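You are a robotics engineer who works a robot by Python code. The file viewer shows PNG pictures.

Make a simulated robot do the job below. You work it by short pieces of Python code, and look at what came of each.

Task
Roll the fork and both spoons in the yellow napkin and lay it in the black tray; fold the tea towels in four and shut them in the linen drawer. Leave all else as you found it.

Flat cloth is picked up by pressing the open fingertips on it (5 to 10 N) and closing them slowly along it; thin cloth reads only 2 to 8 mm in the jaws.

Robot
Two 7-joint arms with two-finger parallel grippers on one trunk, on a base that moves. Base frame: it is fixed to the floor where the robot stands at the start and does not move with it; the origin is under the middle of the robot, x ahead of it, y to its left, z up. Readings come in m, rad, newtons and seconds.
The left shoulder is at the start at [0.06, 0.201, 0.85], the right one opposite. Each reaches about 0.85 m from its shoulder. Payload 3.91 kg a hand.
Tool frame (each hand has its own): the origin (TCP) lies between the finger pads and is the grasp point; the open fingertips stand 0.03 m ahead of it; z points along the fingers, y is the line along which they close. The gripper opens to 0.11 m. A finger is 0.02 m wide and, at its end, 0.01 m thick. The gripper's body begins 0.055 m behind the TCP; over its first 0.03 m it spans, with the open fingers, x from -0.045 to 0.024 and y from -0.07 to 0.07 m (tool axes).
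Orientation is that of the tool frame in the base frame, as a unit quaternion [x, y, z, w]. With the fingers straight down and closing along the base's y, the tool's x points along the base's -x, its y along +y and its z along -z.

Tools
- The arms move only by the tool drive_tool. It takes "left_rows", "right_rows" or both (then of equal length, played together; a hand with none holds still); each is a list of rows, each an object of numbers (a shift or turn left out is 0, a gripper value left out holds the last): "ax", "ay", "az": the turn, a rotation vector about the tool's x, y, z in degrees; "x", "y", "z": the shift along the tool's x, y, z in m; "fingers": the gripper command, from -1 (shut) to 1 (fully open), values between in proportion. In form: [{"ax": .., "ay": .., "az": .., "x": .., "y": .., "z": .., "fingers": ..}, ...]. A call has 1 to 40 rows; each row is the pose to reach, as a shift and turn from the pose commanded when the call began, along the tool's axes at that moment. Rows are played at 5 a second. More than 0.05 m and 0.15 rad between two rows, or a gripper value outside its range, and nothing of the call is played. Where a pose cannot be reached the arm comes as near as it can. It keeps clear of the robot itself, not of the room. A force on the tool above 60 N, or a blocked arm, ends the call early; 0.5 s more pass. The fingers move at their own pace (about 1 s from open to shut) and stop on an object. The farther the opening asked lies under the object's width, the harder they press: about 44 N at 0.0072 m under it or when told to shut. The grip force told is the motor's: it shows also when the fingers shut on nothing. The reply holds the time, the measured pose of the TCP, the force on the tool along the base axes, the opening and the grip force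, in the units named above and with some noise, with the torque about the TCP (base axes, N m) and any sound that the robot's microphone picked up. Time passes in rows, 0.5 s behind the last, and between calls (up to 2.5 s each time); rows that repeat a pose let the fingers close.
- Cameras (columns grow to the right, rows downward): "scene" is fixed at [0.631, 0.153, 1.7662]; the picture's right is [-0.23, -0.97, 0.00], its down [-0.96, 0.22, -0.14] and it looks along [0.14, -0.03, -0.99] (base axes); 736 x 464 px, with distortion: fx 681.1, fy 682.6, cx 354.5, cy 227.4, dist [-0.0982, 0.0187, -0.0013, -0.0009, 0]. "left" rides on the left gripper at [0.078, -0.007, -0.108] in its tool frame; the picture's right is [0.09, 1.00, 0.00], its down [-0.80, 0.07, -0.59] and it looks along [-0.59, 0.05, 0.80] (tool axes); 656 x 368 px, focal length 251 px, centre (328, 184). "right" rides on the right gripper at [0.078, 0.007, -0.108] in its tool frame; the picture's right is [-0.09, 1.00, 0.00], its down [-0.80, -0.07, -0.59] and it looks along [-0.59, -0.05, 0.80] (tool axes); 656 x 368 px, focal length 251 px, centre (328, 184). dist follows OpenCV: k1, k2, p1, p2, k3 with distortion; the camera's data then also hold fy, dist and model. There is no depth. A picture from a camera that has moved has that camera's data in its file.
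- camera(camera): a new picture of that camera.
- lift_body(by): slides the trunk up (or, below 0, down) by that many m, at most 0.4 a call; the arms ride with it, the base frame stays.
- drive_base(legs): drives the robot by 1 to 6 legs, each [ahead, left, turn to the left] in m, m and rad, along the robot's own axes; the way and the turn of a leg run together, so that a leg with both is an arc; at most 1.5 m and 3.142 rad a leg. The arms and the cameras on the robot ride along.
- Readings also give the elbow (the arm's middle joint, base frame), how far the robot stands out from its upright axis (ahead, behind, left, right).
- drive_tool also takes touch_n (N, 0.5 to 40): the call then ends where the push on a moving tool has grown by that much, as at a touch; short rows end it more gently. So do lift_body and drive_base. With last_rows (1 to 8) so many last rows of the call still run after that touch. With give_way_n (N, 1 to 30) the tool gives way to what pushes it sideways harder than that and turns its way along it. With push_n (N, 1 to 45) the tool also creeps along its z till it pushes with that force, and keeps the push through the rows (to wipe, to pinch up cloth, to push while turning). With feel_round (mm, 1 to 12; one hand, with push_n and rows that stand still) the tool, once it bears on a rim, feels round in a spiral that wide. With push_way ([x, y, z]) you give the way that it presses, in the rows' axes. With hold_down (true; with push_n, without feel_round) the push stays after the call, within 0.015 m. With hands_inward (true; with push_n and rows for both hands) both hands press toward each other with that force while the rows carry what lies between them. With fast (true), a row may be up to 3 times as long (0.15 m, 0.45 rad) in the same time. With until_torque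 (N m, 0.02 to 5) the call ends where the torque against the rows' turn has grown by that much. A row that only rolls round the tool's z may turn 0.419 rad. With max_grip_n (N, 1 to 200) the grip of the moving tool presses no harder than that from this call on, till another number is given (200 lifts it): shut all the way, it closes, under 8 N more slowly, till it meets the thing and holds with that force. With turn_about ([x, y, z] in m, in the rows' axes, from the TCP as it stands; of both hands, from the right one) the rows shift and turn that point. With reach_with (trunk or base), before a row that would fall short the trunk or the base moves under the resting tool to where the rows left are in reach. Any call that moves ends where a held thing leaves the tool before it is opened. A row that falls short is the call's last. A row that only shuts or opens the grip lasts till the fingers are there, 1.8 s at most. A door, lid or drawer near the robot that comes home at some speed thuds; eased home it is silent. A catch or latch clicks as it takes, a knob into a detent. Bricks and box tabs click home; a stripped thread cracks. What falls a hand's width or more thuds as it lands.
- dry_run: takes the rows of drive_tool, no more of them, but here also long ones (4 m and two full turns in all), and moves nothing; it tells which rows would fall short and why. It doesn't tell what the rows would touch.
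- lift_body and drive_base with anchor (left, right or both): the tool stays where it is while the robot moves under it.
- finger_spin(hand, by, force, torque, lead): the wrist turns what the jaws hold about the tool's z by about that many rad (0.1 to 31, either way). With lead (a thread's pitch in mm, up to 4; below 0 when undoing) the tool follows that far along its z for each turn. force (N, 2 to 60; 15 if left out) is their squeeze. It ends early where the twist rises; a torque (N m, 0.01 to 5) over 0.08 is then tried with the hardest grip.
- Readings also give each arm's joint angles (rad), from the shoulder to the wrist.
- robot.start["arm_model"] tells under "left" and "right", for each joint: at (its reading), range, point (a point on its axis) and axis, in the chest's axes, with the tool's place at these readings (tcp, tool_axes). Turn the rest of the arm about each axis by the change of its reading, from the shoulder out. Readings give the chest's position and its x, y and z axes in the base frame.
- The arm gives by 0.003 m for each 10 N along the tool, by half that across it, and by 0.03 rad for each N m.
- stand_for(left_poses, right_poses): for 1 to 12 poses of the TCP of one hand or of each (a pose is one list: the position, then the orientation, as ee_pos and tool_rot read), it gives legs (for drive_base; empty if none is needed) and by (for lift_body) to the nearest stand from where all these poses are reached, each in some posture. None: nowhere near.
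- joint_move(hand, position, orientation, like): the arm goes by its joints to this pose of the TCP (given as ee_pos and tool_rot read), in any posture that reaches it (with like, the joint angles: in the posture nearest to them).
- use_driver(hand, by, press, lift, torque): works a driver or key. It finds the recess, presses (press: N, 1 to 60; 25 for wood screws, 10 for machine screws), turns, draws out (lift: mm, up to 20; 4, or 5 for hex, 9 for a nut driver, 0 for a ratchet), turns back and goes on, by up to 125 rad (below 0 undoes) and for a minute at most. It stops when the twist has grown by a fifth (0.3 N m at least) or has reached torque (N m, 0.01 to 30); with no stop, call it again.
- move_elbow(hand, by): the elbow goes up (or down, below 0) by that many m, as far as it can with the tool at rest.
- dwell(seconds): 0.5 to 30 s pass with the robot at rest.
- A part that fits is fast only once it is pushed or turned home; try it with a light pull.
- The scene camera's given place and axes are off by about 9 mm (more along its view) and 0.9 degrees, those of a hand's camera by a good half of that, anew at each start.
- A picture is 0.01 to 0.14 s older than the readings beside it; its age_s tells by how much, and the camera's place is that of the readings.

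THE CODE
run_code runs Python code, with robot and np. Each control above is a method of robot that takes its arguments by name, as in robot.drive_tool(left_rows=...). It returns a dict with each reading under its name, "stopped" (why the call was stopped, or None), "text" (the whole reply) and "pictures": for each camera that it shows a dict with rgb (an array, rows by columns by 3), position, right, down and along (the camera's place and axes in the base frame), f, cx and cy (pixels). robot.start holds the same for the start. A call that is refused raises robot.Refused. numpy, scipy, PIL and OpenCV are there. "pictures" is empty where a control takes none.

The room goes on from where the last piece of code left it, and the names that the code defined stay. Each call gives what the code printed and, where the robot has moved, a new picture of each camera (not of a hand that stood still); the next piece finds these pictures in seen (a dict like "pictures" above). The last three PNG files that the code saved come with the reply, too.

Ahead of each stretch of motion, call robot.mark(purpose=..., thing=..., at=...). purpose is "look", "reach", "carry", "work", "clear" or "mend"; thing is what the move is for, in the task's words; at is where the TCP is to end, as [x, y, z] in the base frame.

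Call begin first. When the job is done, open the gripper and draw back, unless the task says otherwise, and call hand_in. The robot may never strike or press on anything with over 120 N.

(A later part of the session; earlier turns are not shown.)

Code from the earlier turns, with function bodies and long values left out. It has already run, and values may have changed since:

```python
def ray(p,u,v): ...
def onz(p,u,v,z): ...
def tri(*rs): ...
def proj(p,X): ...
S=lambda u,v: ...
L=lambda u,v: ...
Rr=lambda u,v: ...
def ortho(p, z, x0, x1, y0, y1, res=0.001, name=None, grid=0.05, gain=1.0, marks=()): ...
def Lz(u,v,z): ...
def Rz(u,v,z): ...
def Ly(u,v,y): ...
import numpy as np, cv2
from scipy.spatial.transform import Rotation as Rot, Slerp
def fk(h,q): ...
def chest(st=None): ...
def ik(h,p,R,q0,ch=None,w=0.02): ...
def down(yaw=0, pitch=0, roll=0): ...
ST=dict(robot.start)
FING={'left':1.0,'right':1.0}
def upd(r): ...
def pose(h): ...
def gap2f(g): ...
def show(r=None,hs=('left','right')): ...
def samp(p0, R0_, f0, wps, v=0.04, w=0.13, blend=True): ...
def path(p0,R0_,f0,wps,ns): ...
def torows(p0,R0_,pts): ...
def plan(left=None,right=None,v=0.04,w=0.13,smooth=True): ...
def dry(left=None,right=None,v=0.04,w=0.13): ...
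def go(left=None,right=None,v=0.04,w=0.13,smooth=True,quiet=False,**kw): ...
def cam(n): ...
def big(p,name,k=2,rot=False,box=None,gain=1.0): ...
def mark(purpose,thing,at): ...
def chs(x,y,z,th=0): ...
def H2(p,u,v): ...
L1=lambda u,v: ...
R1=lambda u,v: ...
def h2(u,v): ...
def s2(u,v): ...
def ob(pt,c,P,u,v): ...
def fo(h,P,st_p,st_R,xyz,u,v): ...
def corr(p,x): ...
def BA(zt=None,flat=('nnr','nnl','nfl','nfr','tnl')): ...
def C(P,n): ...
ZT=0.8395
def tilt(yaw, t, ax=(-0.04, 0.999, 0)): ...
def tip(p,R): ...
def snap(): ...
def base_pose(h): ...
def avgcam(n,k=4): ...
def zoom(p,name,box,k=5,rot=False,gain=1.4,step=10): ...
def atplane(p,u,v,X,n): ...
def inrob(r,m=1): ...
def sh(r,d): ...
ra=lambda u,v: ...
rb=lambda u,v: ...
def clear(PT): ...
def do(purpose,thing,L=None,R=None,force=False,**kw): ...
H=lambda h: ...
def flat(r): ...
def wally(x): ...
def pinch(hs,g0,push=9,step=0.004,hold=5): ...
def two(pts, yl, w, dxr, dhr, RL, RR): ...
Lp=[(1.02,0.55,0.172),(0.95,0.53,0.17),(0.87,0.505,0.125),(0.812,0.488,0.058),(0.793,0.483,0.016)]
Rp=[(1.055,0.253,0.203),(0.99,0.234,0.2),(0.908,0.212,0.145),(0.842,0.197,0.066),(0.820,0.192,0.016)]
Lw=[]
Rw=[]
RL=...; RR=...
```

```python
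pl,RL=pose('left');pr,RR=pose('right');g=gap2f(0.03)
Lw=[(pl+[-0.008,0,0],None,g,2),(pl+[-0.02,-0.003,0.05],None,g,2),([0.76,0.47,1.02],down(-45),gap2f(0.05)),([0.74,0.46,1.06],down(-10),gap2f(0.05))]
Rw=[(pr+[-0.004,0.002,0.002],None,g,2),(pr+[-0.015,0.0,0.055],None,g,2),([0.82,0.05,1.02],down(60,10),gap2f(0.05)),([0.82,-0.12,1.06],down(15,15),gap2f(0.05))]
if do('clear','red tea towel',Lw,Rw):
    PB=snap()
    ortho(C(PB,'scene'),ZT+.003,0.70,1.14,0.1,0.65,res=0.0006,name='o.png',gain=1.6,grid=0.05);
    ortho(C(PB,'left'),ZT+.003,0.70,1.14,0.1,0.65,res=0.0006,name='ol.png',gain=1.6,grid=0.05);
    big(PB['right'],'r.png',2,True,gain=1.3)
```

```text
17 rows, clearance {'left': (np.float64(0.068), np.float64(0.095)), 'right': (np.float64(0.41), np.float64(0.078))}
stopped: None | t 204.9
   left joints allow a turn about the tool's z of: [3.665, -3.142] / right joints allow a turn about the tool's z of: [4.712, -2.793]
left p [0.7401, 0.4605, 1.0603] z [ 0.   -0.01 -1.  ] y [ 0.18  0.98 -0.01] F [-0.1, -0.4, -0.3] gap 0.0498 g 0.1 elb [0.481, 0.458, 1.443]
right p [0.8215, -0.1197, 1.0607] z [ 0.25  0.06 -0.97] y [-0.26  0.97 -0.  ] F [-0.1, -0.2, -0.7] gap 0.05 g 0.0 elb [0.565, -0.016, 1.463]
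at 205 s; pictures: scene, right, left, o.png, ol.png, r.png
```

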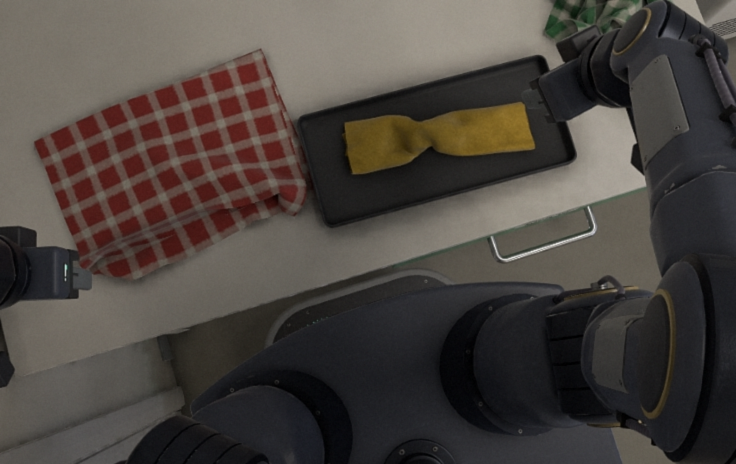

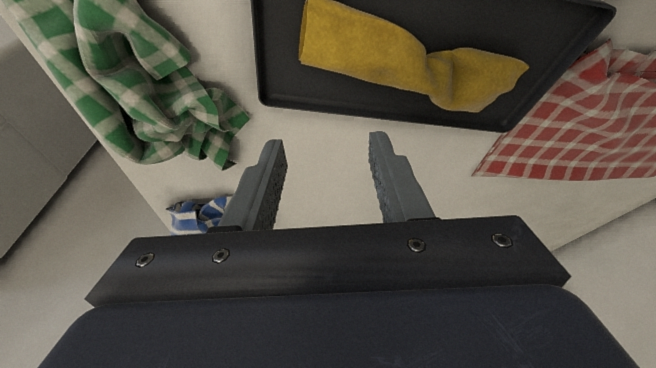

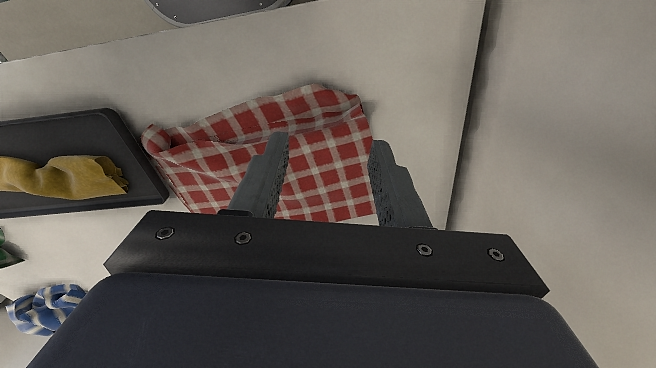

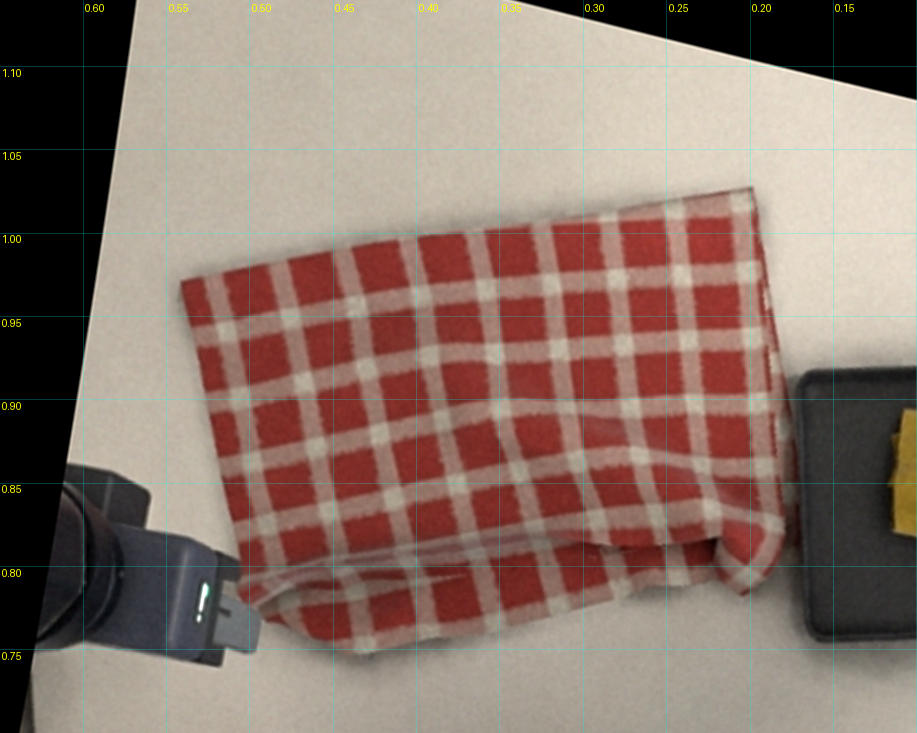

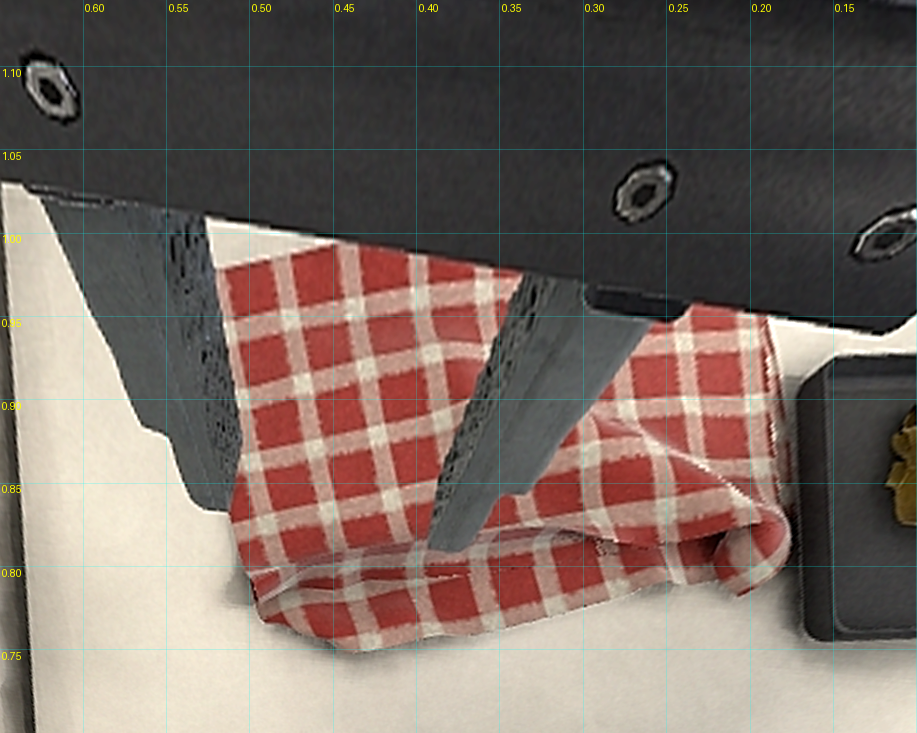

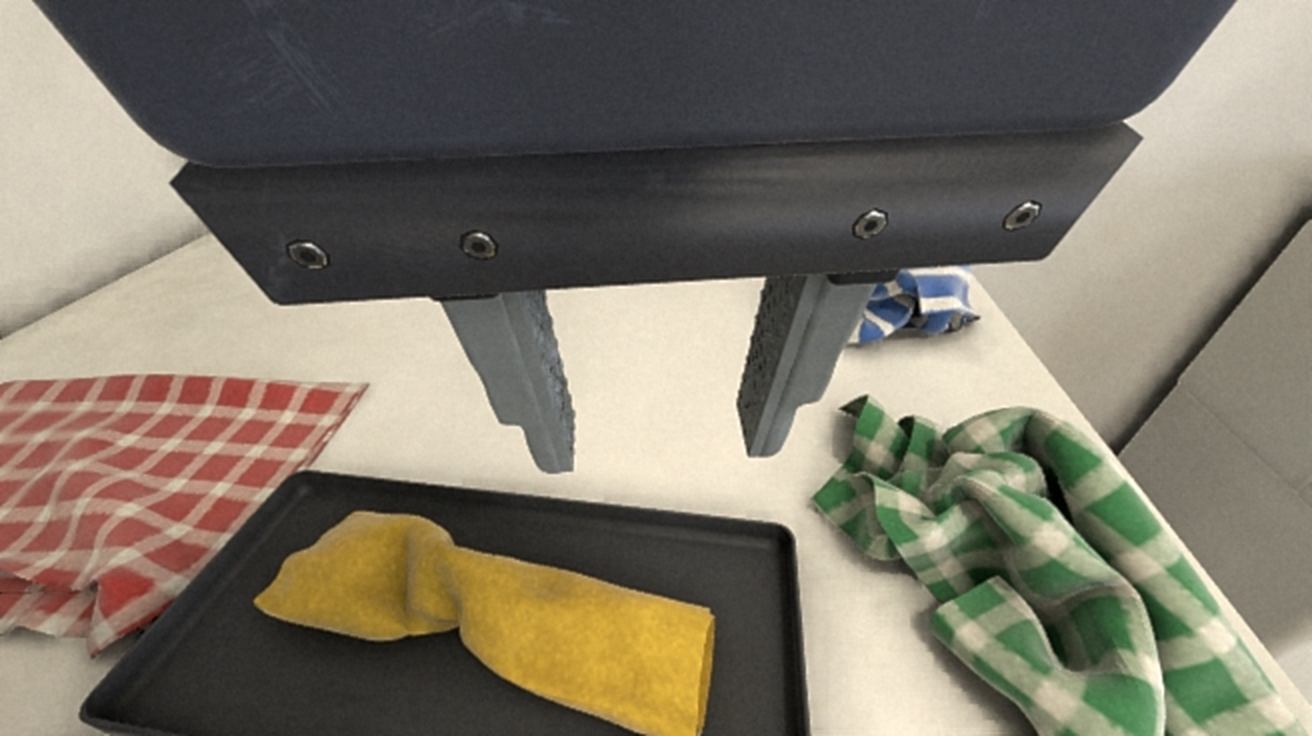

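```python
def goto(x,y,th):
    x0,y0,t0=ST['robot x, y, heading'];d=np.array([x-x0,y-y0]);tm=(t0+th)/2
    dth=th-t0;k=1 if abs(dth)<1e-3 else (dth/2)/np.sin(dth/2)
    a=k*(np.cos(tm)*d[0]+np.sin(tm)*d[1]);l=k*(-np.sin(tm)*d[0]+np.cos(tm)*d[1])
    r=upd(robot.drive_base(legs=[[float(a),float(l),float(dth)]]));show(r);print(ST['robot x, y, heading'],ST['chest position']);return r
mark('reach','linen drawer',[0.58,-0.165,0.76])
goto(0.03,0.05,0.065)
AX=(-0.064,0.998,0)
RR=tilt(93.7,-70,AX);hb=np.array([0.6675,-0.159,0.726])
Rw=[([0.48,-0.18,0.90],tilt(60,-35,AX),gap2f(0.04)),(hb-RR[:,2]*0.09,RR,gap2f(0.036))]
if do('reach','linen drawer',None,Rw):
    PD=snap();print(ST['right_joint angles'])
    big(PD['right'],'r.png',2,gain=1.4)
```

```text
stopped: None | t 207.9
left p [0.3189, 0.3828, 1.06] z [ 0. -0. -1.] y [ 0.19  0.98 -0.  ] F [-0.3, -0.3, -0.4] gap 0.0498 g 0.1 elb [0.061, 0.384, 1.443]
right p [0.3939, -0.1978, 1.0607] z [ 0.25  0.06 -0.97] y [-0.25  0.97 -0.  ] F [-0.4, -0.2, -0.5] gap 0.05 g 0.0 elb [0.139, -0.091, 1.463]
[0.042, 0.051, 0.067] [0.0405, 0.0526, 1.1304]
14 rows, clearance {'right': (np.float64(0.727), 9)}
stopped: None | t 211.3
   right joints allow a turn about the tool's z of: [6.283, -2.269]
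right p [0.5828, -0.1643, 0.7568] z [ 0.94  0.06 -0.34] y [-0.34 -0.02 -0.94] F [-2.0, -2.2, -0.9] gap 0.037 g 0.1 elb [0.443, -0.213, 1.133]
[0.246, 1.473, -0.258, 1.773, -0.225, -1.389, -1.698]
at 211 s; pictures: scene, right, left, r.png
```

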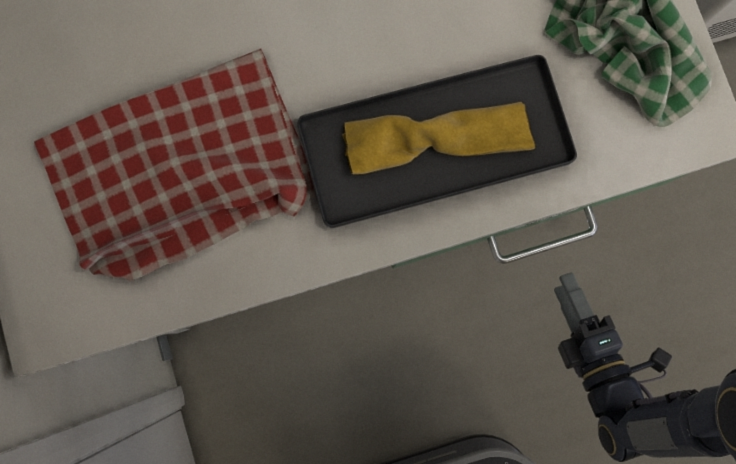

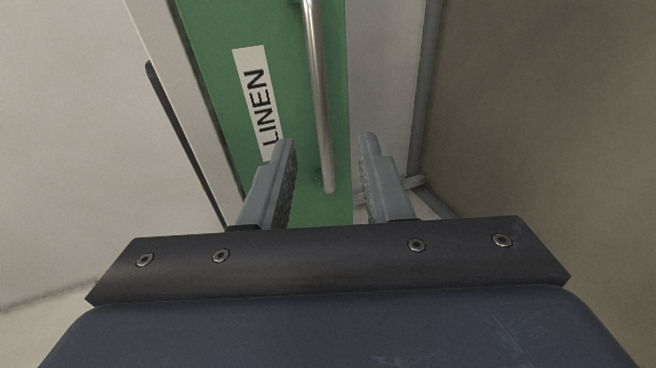

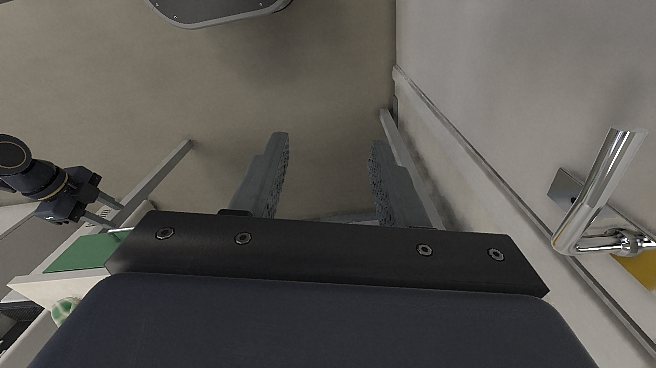

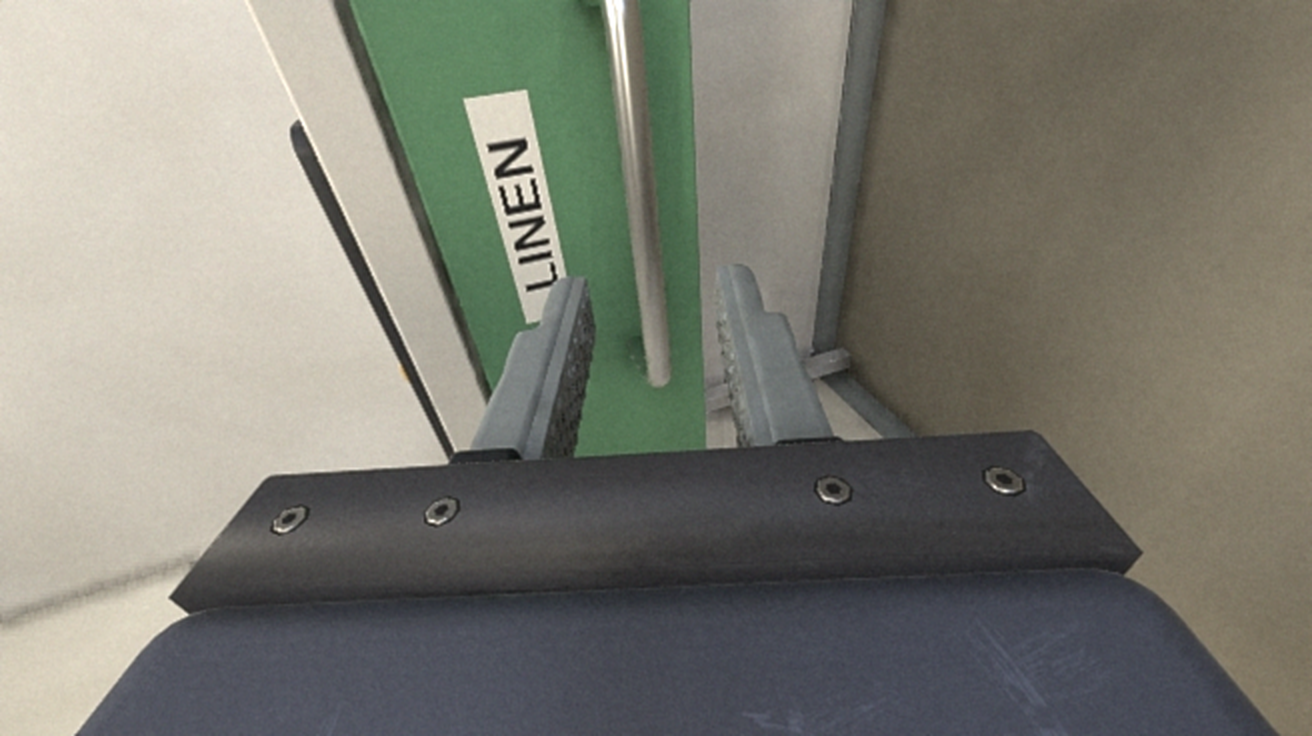

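```python
cr=C(PD,'right');cs=C(PD,'scene')
o1,d1=ray(cr,311,20);_,d2=ray(cr,328,180);n1=np.cross(d1,d2)
for uv in((520,256),(549,247),(580,237)):
    o,d=ray(cs,*uv);print(o+d*((o1-o)@n1)/(d@n1))
print(tri(ray(cr,329,189),ray(cs,502.5,260)))
U_=np.array([0.998,0.064,0])
print('door handle',[atplane(C(PD,'left'),u,v,[0,0,1.02],np.array([0,0,1.])) for u,v in((627,132),(562,245))])
dry(None,[(hb-RR[:,2]*0.008,RR,0),(hb-RR[:,2]*0.008-U_*0.36,RR,0)])
```

```text
[ 0.6608 -0.1118  0.7319]
[ 0.6637 -0.1592  0.7319]
[ 0.6673 -0.2106  0.7318]
(array([ 0.6619, -0.085 ,  0.7307]), [0.0010152463303938091, 0.0010152463303938475])
door handle [array([0.3296, 0.5702, 1.02  ]), array([0.4397, 0.5788, 1.02  ])]
13 rows: every row is in reach
at 211 s; pictures: scene
```

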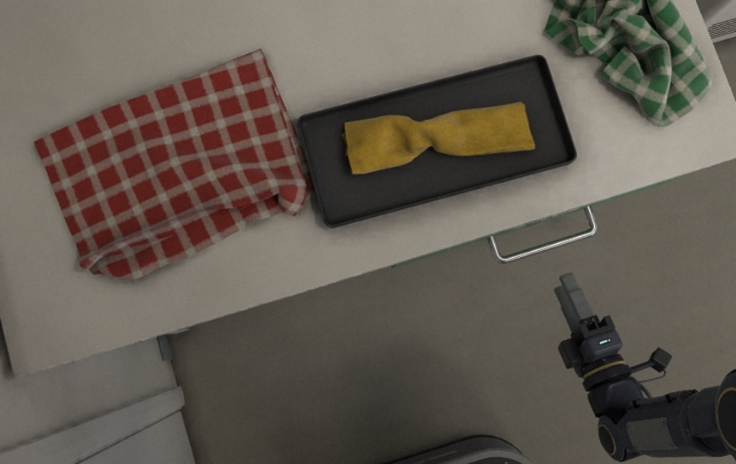

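```python
hb=np.array([0.6637,-0.159,0.732]);G=hb-RR[:,2]*0.008
if do('reach','linen drawer',None,[(G-RR[:,2]*0.04,RR,gap2f(0.036),2),(G,RR,gap2f(0.034),3),(None,None,-1,3)],force=True):
    print(ST['right_finger_gap'])
    if ST['right_finger_gap']>0.005:
        p=pose('right')[0]
        mark('work','linen drawer',p-U_*0.2)
        r=go(None,[(p-U_*0.015,None,-1,3),(p-U_*0.2,None,-1,11)],give_way_n=8)
        PD=snap()
```

```text
8 rows, clearance {'right': (np.float64(0.742), 9)}
stopped: None | t 214.4
   right joints allow a turn about the tool's z of: [6.109, -2.269]
right p [0.6568, -0.1597, 0.7341] z [ 0.94  0.06 -0.34] y [-0.34 -0.02 -0.94] F [-1.6, -3.5, -0.9] gap 0.0118 g 43.7 elb [0.445, -0.203, 1.115]
0.0118
stopped: None | t 217.7
   right joints allow a turn about the tool's z of: [6.109, -2.094]
right p [0.465, -0.1721, 0.7342] z [ 0.94  0.06 -0.33] y [-0.33 -0.02 -0.94] F [14.5, -3.5, -0.9] gap 0.0118 g 43.8 elb [0.435, -0.222, 1.065]
at 218 s; pictures: scene, right
```

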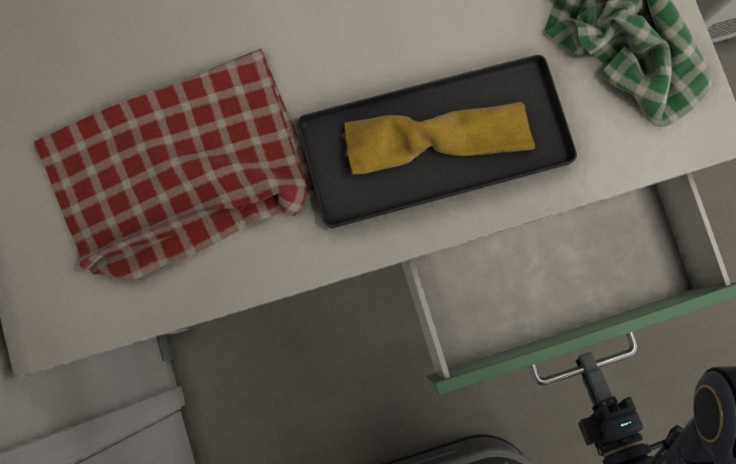

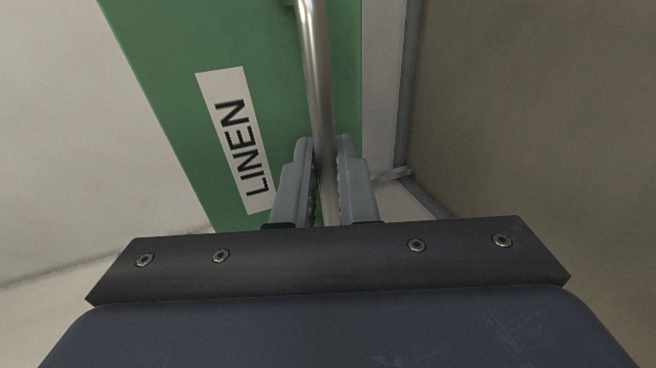

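```python
p=pose('right')[0]
mark('work','linen drawer',p-U_*0.14)
r=go(None,[(p-U_*0.145,None,-1,12)],touch_n=14,give_way_n=8)
PD=snap()
ortho(C(PD,'scene'),0.80,0.3,0.8,-0.5,0.2,res=0.0007,name='o.png',gain=1.6,grid=0.05);
```

```text
stopped: None | t 223.9
   right joints allow a turn about the tool's z of: [5.585, -0.698]
right p [0.3199, -0.1814, 0.7341] z [ 0.94  0.06 -0.33] y [-0.33 -0.03 -0.94] F [15.1, -3.0, -0.8] gap 0.0118 g 44.1 elb [0.339, -0.3419, 0.974]
at 224 s; pictures: scene, right, o.png
```

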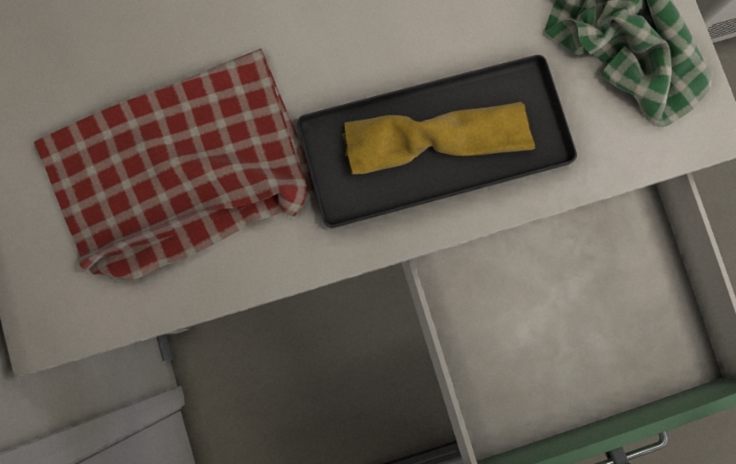

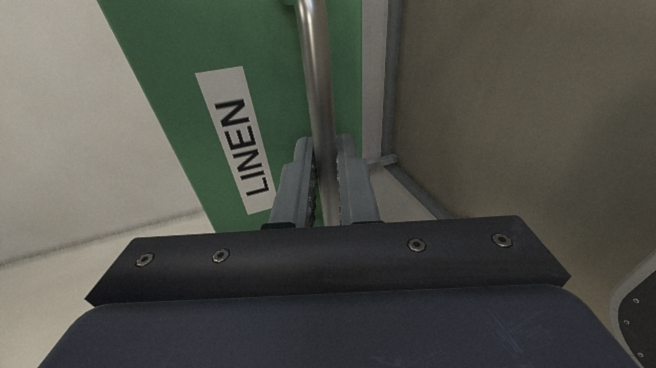

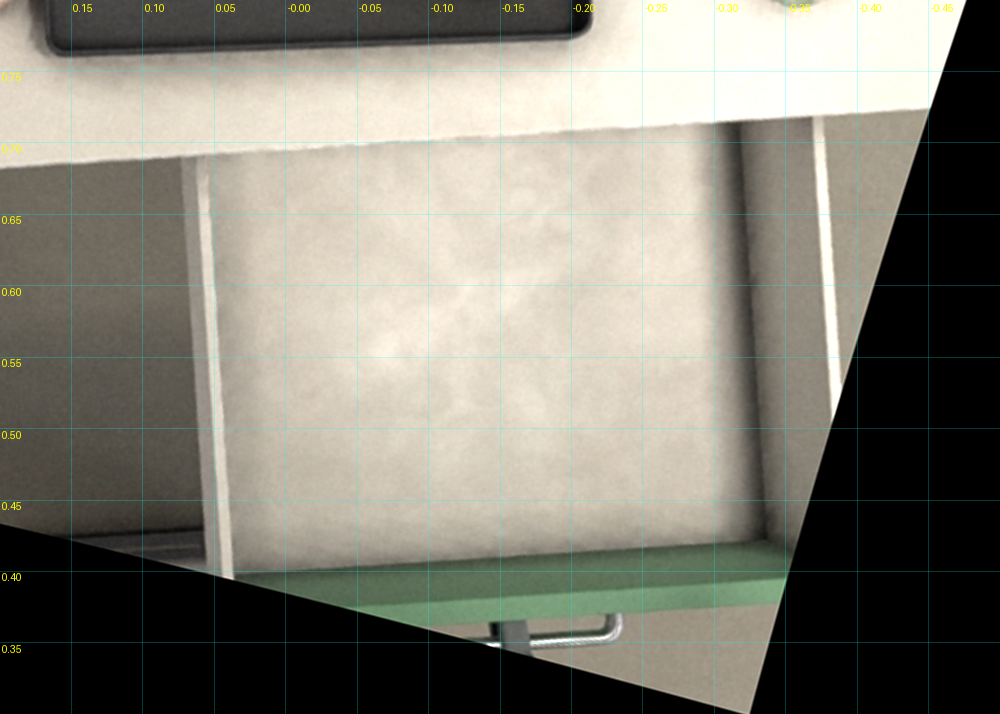

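```python
pr,RR=pose('right');pl,RL=pose('left')
Rw=[(None,None,gap2f(0.04),2),(pr-RR[:,2]*0.045+[0,0,0.005],None,gap2f(0.04),2),([0.285,-0.21,0.86],tilt(70,-45,AX),gap2f(0.05)),([0.36,-0.17,0.99],tilt(30,-15,AX),gap2f(0.05)),([0.45,-0.03,1.02],down(10,8),gap2f(0.05))]
Lw=[(None,None,None,2),(None,None,None,2),([0.335,0.33,1.04],down(-5),None),([0.35,0.28,1.01],down(0),None),([0.355,0.25,0.99],down(5),None)]
if do('clear','linen drawer',Lw,Rw,hand='right'):
    print(ST['right_joint angles'],ST['left_joint angles'])
```

```text
NOT RUN 21 rows: right hand would fall short: row 5, 6, 7, 8, 9, 10, 11, 12, 13, 14, 15, 16, 17, 18, 19, 20, 21 (row 5: the arm would meet the robot's body; short by 0.008 m and 0.052 rad; another posture of the arm reaches the last pose; with reach_with the robot looks for a place from which the rows are in reach) {'left': (np.float64(0.161), 9), 'right': (np.float64(0.582), 9)}
at 224 s; pictures: scene
```

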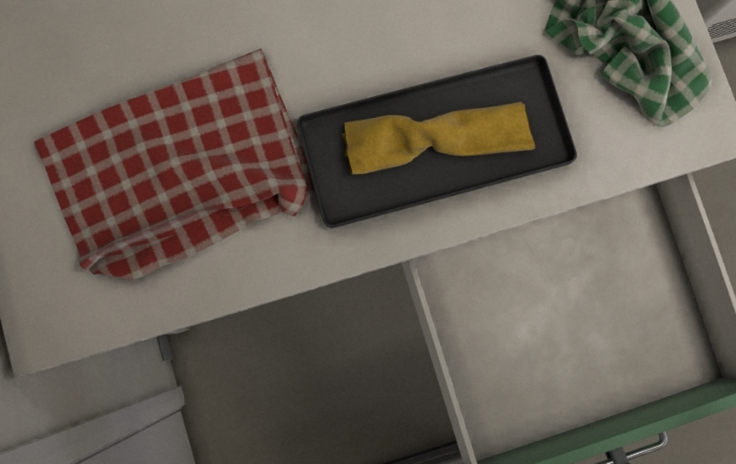

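```python
print(ST['right_joint angles'])
b=pr-RR[:,2]*0.036
for yy,t1 in((-0.29,-70),(-0.33,-60),(-0.37,-60)):
    Rw=[(None,None,gap2f(0.04),2),(b+[0,-0.02,0],None,gap2f(0.04),2),([0.285,yy,0.77],tilt(93.7,t1,AX),gap2f(0.04)),([0.31,yy,0.88],tilt(70,-35,AX),gap2f(0.05)),([0.40,yy+0.08,0.99],tilt(35,-12,AX),gap2f(0.05)),([0.45,-0.03,1.02],down(10,8),gap2f(0.05))]
    dry(None,Rw)
```

```text
[0.866, 1.791, -0.358, 2.073, -0.824, -2.023, -2.189]
24 rows: every row is in reach
25 rows: every row is in reach
27 rows: every row is in reach
at 224 s; pictures: scene
```

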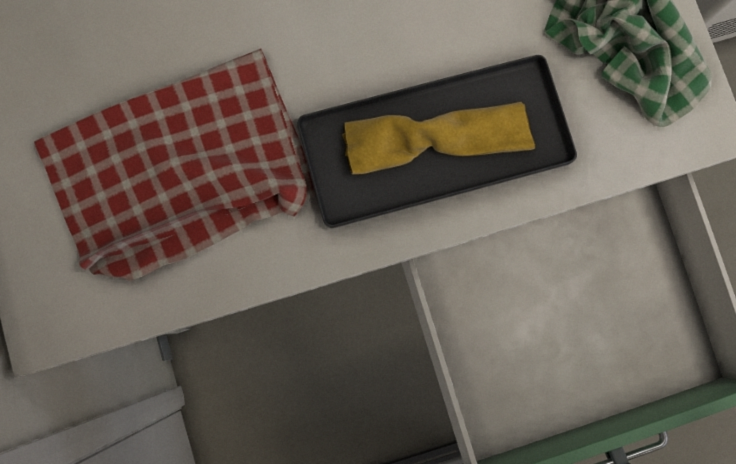

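```python
yy=-0.29
Rw=[(None,None,gap2f(0.04),2),(b+[0,-0.005,0],None,gap2f(0.04),2),([0.285,yy,0.77],tilt(93.7,-70,AX),gap2f(0.04)),([0.31,yy,0.88],tilt(70,-35,AX),gap2f(0.05)),([0.40,yy+0.08,0.99],tilt(35,-12,AX),gap2f(0.05)),([0.45,-0.03,1.02],down(10,8),gap2f(0.05))]
Lw=[(None,None,None,2),(None,None,None,2),([0.325,0.36,1.05],down(-8),None),([0.335,0.32,1.03],down(-4),None),([0.345,0.28,1.0],down(0),None),([0.35,0.25,0.98],down(5),None)]
if do('clear','linen drawer',Lw,Rw,hand='right'):
    mark('reach','red tea towel',[0.76,0.39,0.98])
    goto(0.455,0.19,0.07)
    PD=snap()
    big(PD['left'],'l.png',2,True,gain=1.4)
```

```text
24 rows, clearance {'left': (np.float64(0.161), 9), 'right': (np.float64(0.582), 9)}
stopped: None | t 231.7
   left joints allow a turn about the tool's z of: [3.84, -3.491] / right joints allow a turn about the tool's z of: [3.84, -3.84]
left p [0.3495, 0.2506, 0.98] z [ 0. -0. -1.] y [-0.09  1.   -0.  ] F [-0.2, -0.3, -0.5] gap 0.0498 g 0.0 elb [0.187, 0.283, 1.452]
right p [0.4463, -0.0309, 1.02] z [ 0.12  0.03 -0.99] y [-0.17  0.99  0.01] F [0.0, 0.1, -0.3] gap 0.0498 g 0.1 elb [0.195, -0.042, 1.441]
stopped: None | t 234.7
left p [0.7577, 0.3847, 0.9796] z [-0. -0. -1.] y [-0.08  1.   -0.  ] F [0.0, -0.5, -0.3] gap 0.0498 g 0.0 elb [0.596, 0.417, 1.451]
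right p [0.8524, 0.1028, 1.0193] z [ 0.12  0.03 -0.99] y [-0.17  0.99  0.01] F [0.0, -0.1, -0.7] gap 0.0498 g 0.0 elb [0.601, 0.093, 1.44]
[0.4477, 0.1886, 0.06] [0.448, 0.1878, 1.1296]
at 235 s; pictures: scene, right, left, l.png
```

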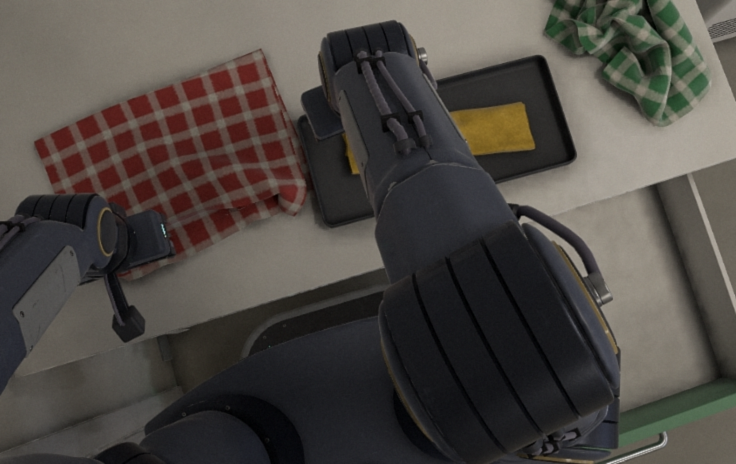

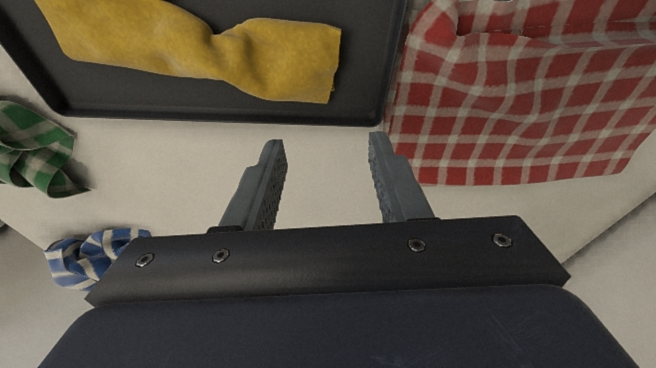

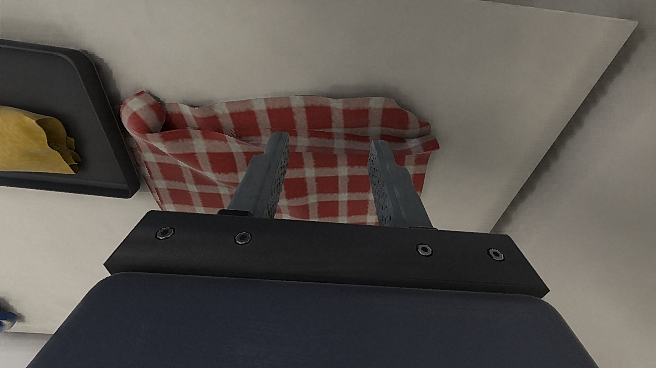

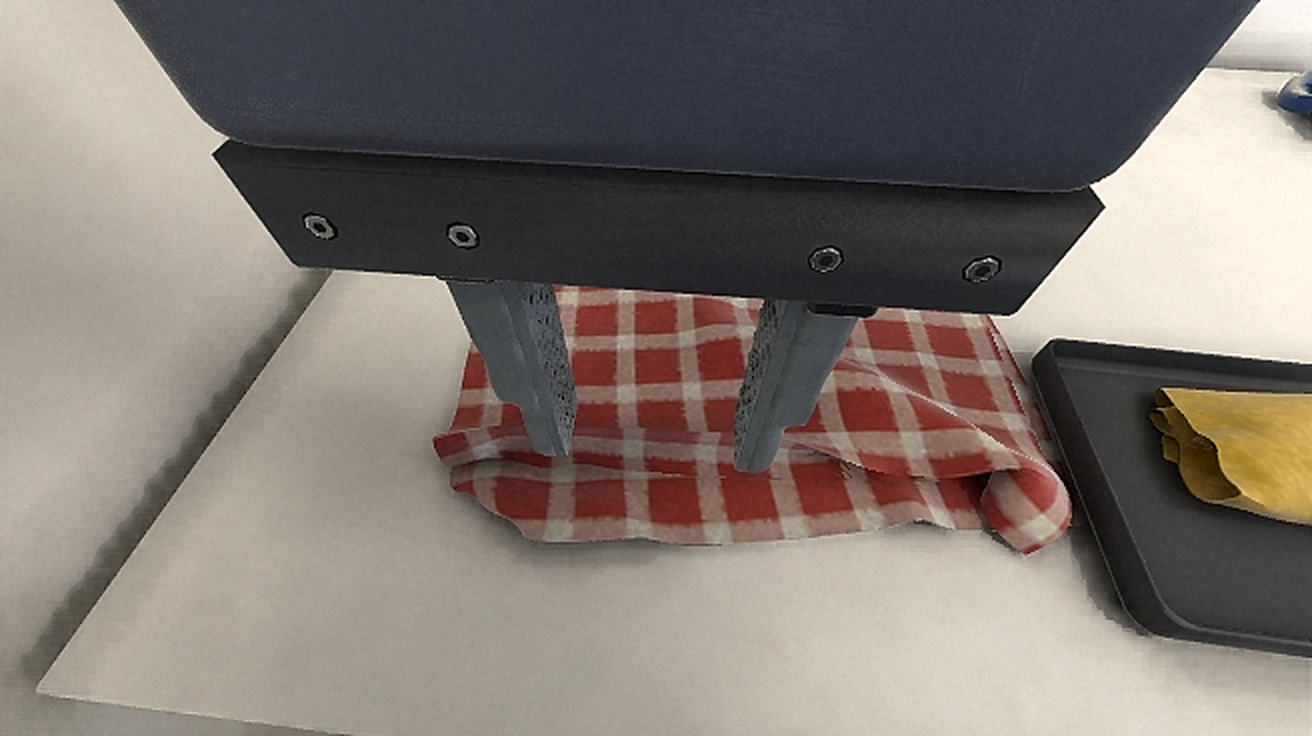

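```python
PD['left']=avgcam('left');PD['right']=avgcam('right')
zoom(PD['left'],'l.png',(110,80,450,220),4,True,1.6)
zoom(PD['right'],'r.png',(380,0,656,190),4,True,1.4)
zoom(PD['left'],'l2.png',(0,90,100,190),8,True,1.8)
```

```text
at 235 s; pictures: l.png, r.png, l2.png
```

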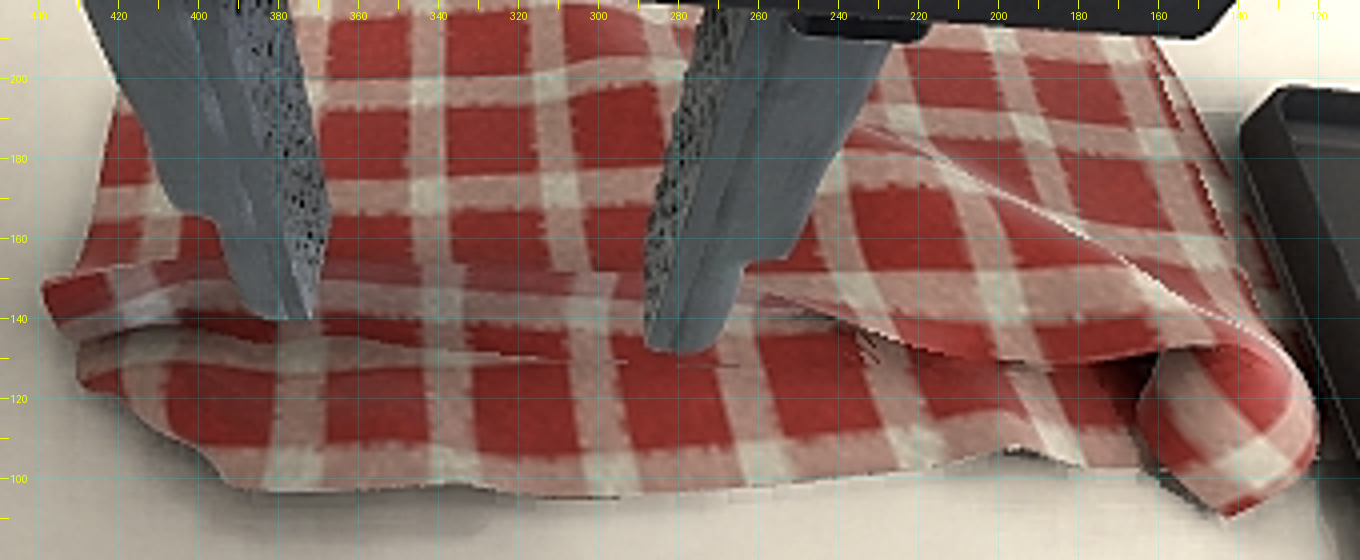

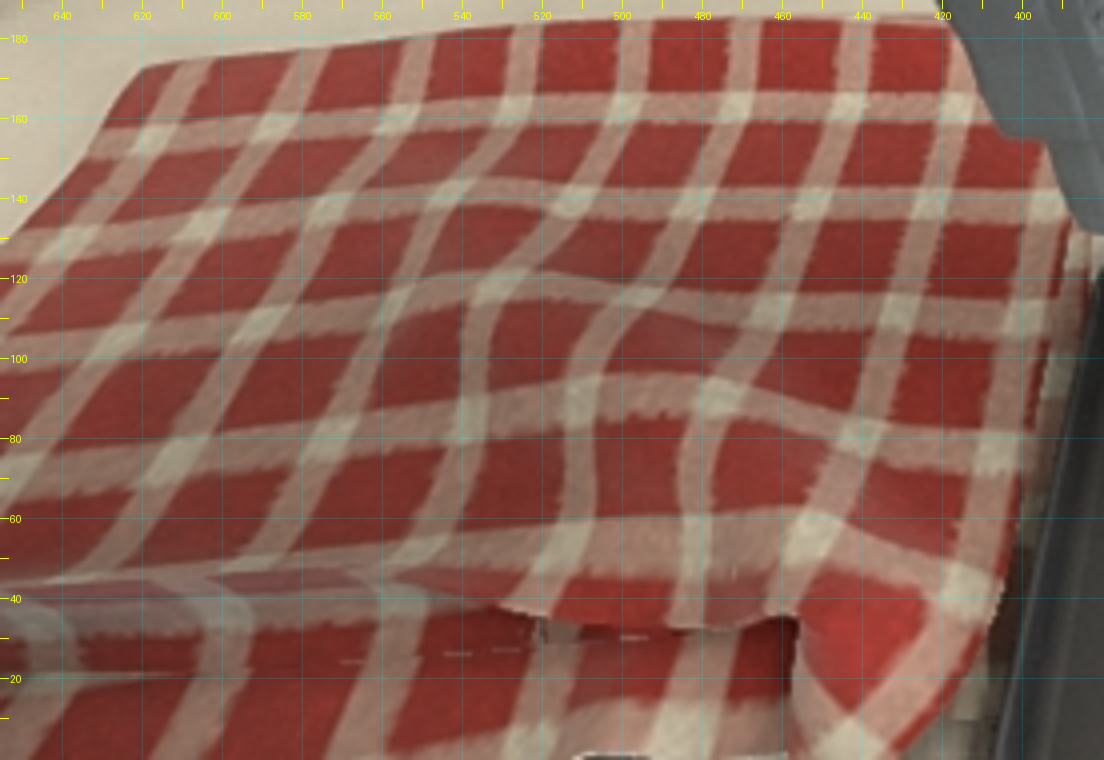

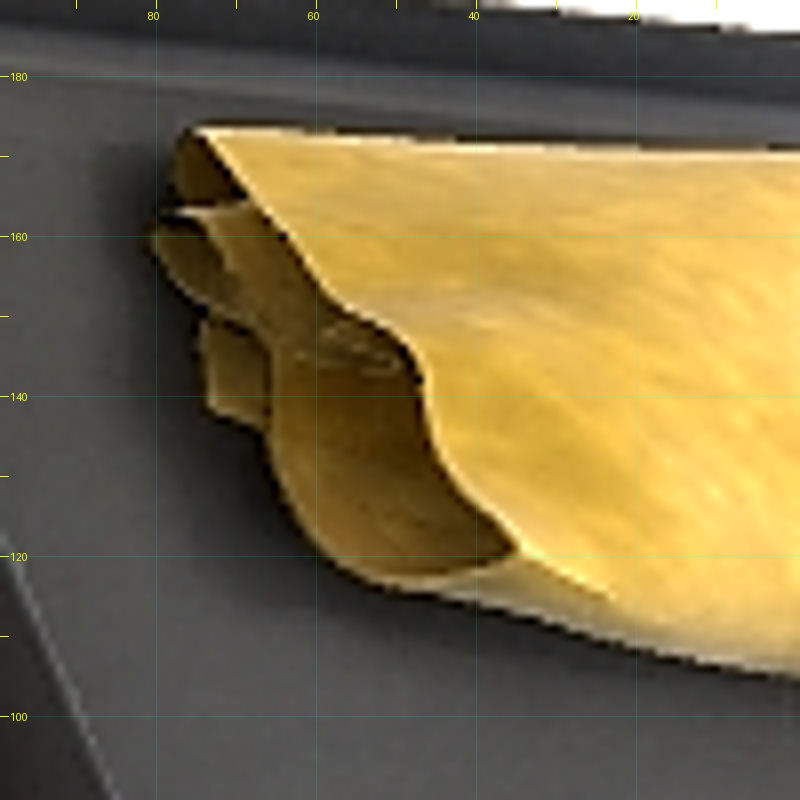

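```python
def pinch(hs,g0,push=9,step=0.004,hold=4,shift=None):
    n=int(np.ceil((g0-0.010)/step))
    gs=[g0]*hold+[g0-(g0-0.010)*i/n for i in range(1,n+1)]+[0.]*3
    kw={}
    for h in hs:
        d=pose(h)[1].T@np.array(shift[h],float) if shift and h in shift else np.zeros(3)
        # the jaws follow about one row later than the arm
        ts=[0]+[1-g/g0 for g in gs[:-1]]
        kw[h+'_rows']=[dict(fingers=gap2f(g),x=float(d[0]*t),y=float(d[1]*t)) for g,t in zip(gs,ts)]
    r=upd(robot.drive_tool(**kw,push_n=push,max_grip_n=200))
    for h in hs: FING[h]=-1.
    show(r,hs);return r
f_=np.array([-0.16,0.987,0]);a_=np.array([0.987,0.16,0]);g=gap2f(0.05)
TL=np.array([0.972,0.541,0])-0.037*f_-0.018*a_;TR=np.array([1.027,0.199,0])+0.037*f_-0.018*a_
Z=lambda z:np.array([0,0,z])
Lw=[(TL+Z(0.93)-0.03*a_,down(9),g),(TL+Z(0.89),down(9),g,2),(TL+Z(0.874),down(9),g,2)]
Rw=[(TR+Z(0.93)-0.03*a_,down(9),g),(TR+Z(0.89),down(9),g,2),(TR+Z(0.874),down(9),g,2)]
if do('mend','red tea towel',Lw,Rw):
    PD=snap()
    r=pinch(('left','right'),0.05,shift={'left':-0.024*f_,'right':0.024*f_})
    big(PD['left'],'l.png',3,True,box=(200,40,460,230),gain=1.5);big(PD['right'],'r.png',3,True,box=(200,40,460,230),gain=1.4)
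```

```text
10 rows, clearance {'left': (np.float64(0.082), np.float64(0.088)), 'right': (np.float64(0.354), np.float64(0.088))}
stopped: None | t 237.6
   left joints allow a turn about the tool's z of: [3.491, -3.142] / right joints allow a turn about the tool's z of: [3.142, -3.665]
left p [0.9599, 0.5019, 0.8743] z [ 0. -0. -1.] y [-0.15  0.99 -0.  ] F [-0.2, -0.3, -0.3] gap 0.0498 g 0.0 elb [0.765, 0.454, 1.323]
right p [1.0041, 0.233, 0.875] z [ 0.   -0.01 -1.  ] y [-0.15  0.99 -0.01] F [0.1, 0.3, -0.4] gap 0.0498 g 0.1 elb [0.752, 0.192, 1.266]
stopped: None | t 241.6
   left joints allow a turn about the tool's z of: [3.665, -2.618] / right joints allow a turn about the tool's z of: [3.142, -3.665]
left p [0.9647, 0.4786, 0.8724] z [ 0.  0. -1.] y [-0.15  0.99  0.  ] F [-0.4, 1.9, 8.7] gap 0.0025 g 14.0 elb [0.77, 0.439, 1.321]
right p [1.0018, 0.2546, 0.8723] z [ 0.   -0.01 -1.  ] y [-0.15  0.99 -0.01] F [1.1, -2.1, 9.5] gap 0.0025 g 15.8 elb [0.75, 0.2, 1.257]
at 242 s; pictures: scene, right, left, l.png, r.png
```

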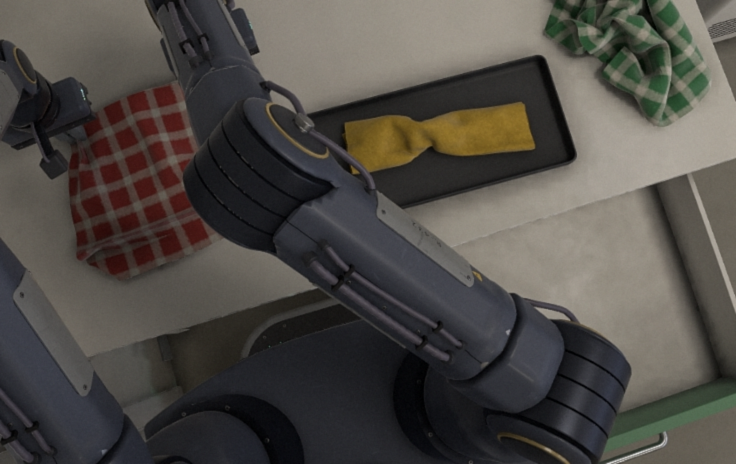

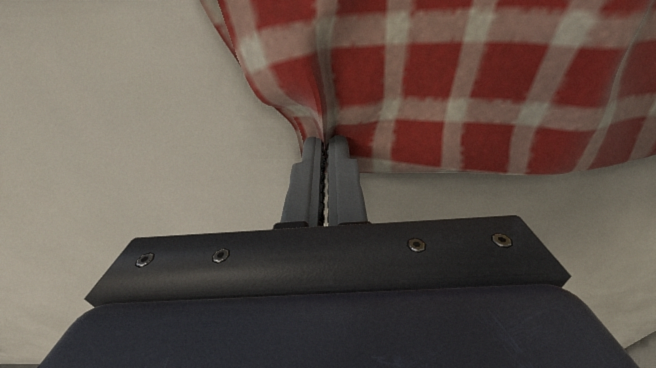

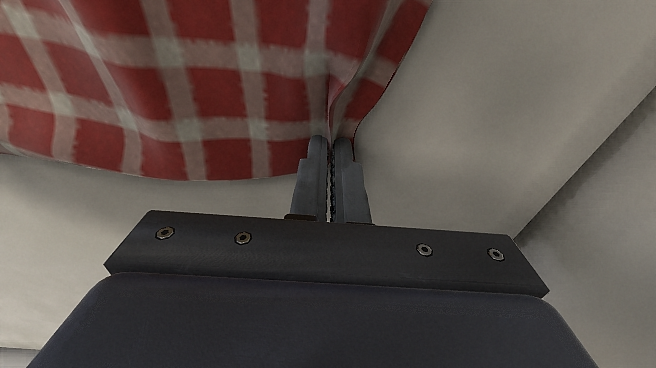

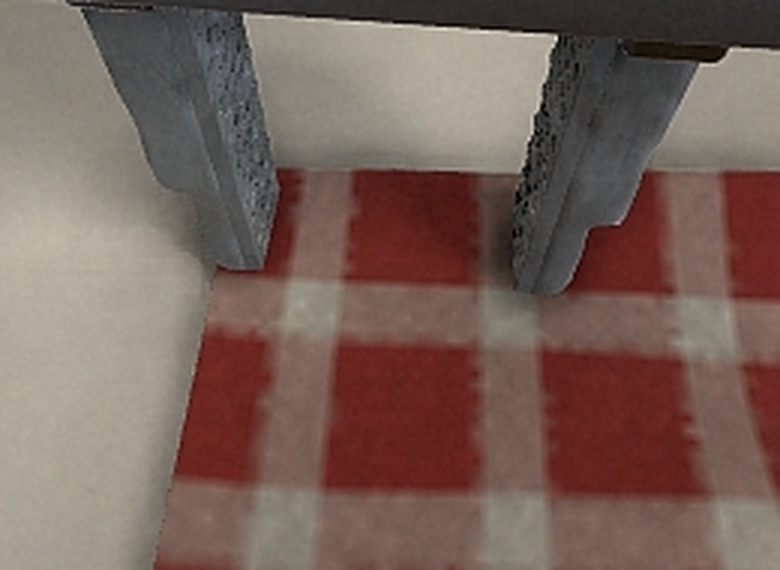

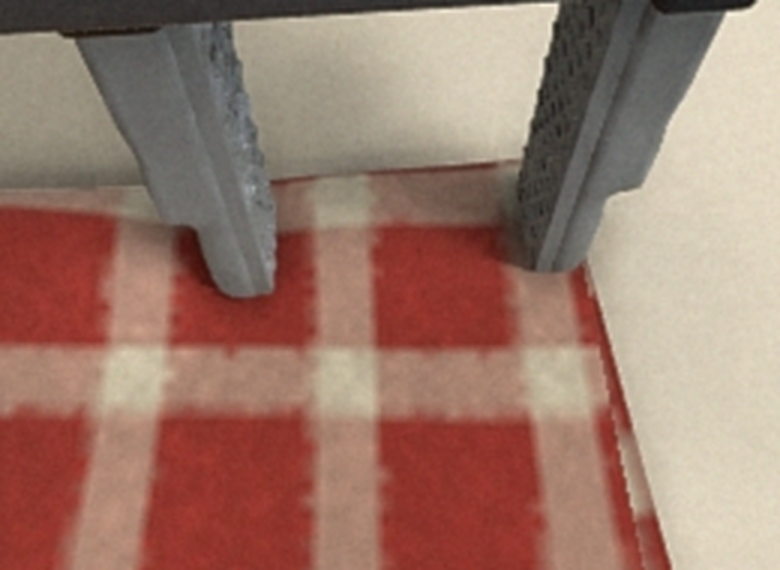

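```python
def line2(c,yaw,w,h,pitch):
    f=np.array([-np.sin(np.radians(yaw)),np.cos(np.radians(yaw)),0]);R=down(yaw,pitch);c=np.r_[c,ZT+h]
    return (tip(c+f*w/2,R),R,-1),(tip(c-f*w/2,R),R,-1)
W_=0.232
seq=[line2([0.975,0.368],9,0.228,0.05,10),line2([0.92,0.38],7,W_,0.19,30),line2([0.82,0.39],4,W_,0.29,35),line2([0.76,0.39],3,W_,0.29,30)]
if do('mend','red tea towel',[x[0] for x in seq],[x[1] for x in seq],v=0.03):
    PD=snap()
```

```text
15 rows, clearance {'left': (np.float64(0.068), np.float64(0.105)), 'right': (np.float64(0.301), np.float64(0.104))}
stopped: stopped in row 13 (left hand): the arm was blocked; the commanded pose is now the measured one | t 245.9
   left joints allow a turn about the tool's z of: [3.84, -2.618] / right joints allow a turn about the tool's z of: [1.571, -4.538] / the left forearm leant on something, up to 41 N / stops so far: 1 / stopped in row 13 (left hand): the arm was blocked; the commanded pose is now the measured one
left p [0.8236, 0.5002, 1.1227] z [ 0.54  0.05 -0.84] y [-0.09  1.   -0.  ] F [0.2, -0.7, -0.7] gap 0.0025 g 13.0 elb [0.432, 0.569, 1.41]
right p [0.8419, 0.2702, 1.1252] z [ 0.55  0.06 -0.84] y [-0.1   1.    0.01] F [-0.9, -0.8, -1.0] gap 0.0025 g 15.2 elb [0.538, 0.069, 1.457]
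at 246 s; pictures: scene, right, left
```

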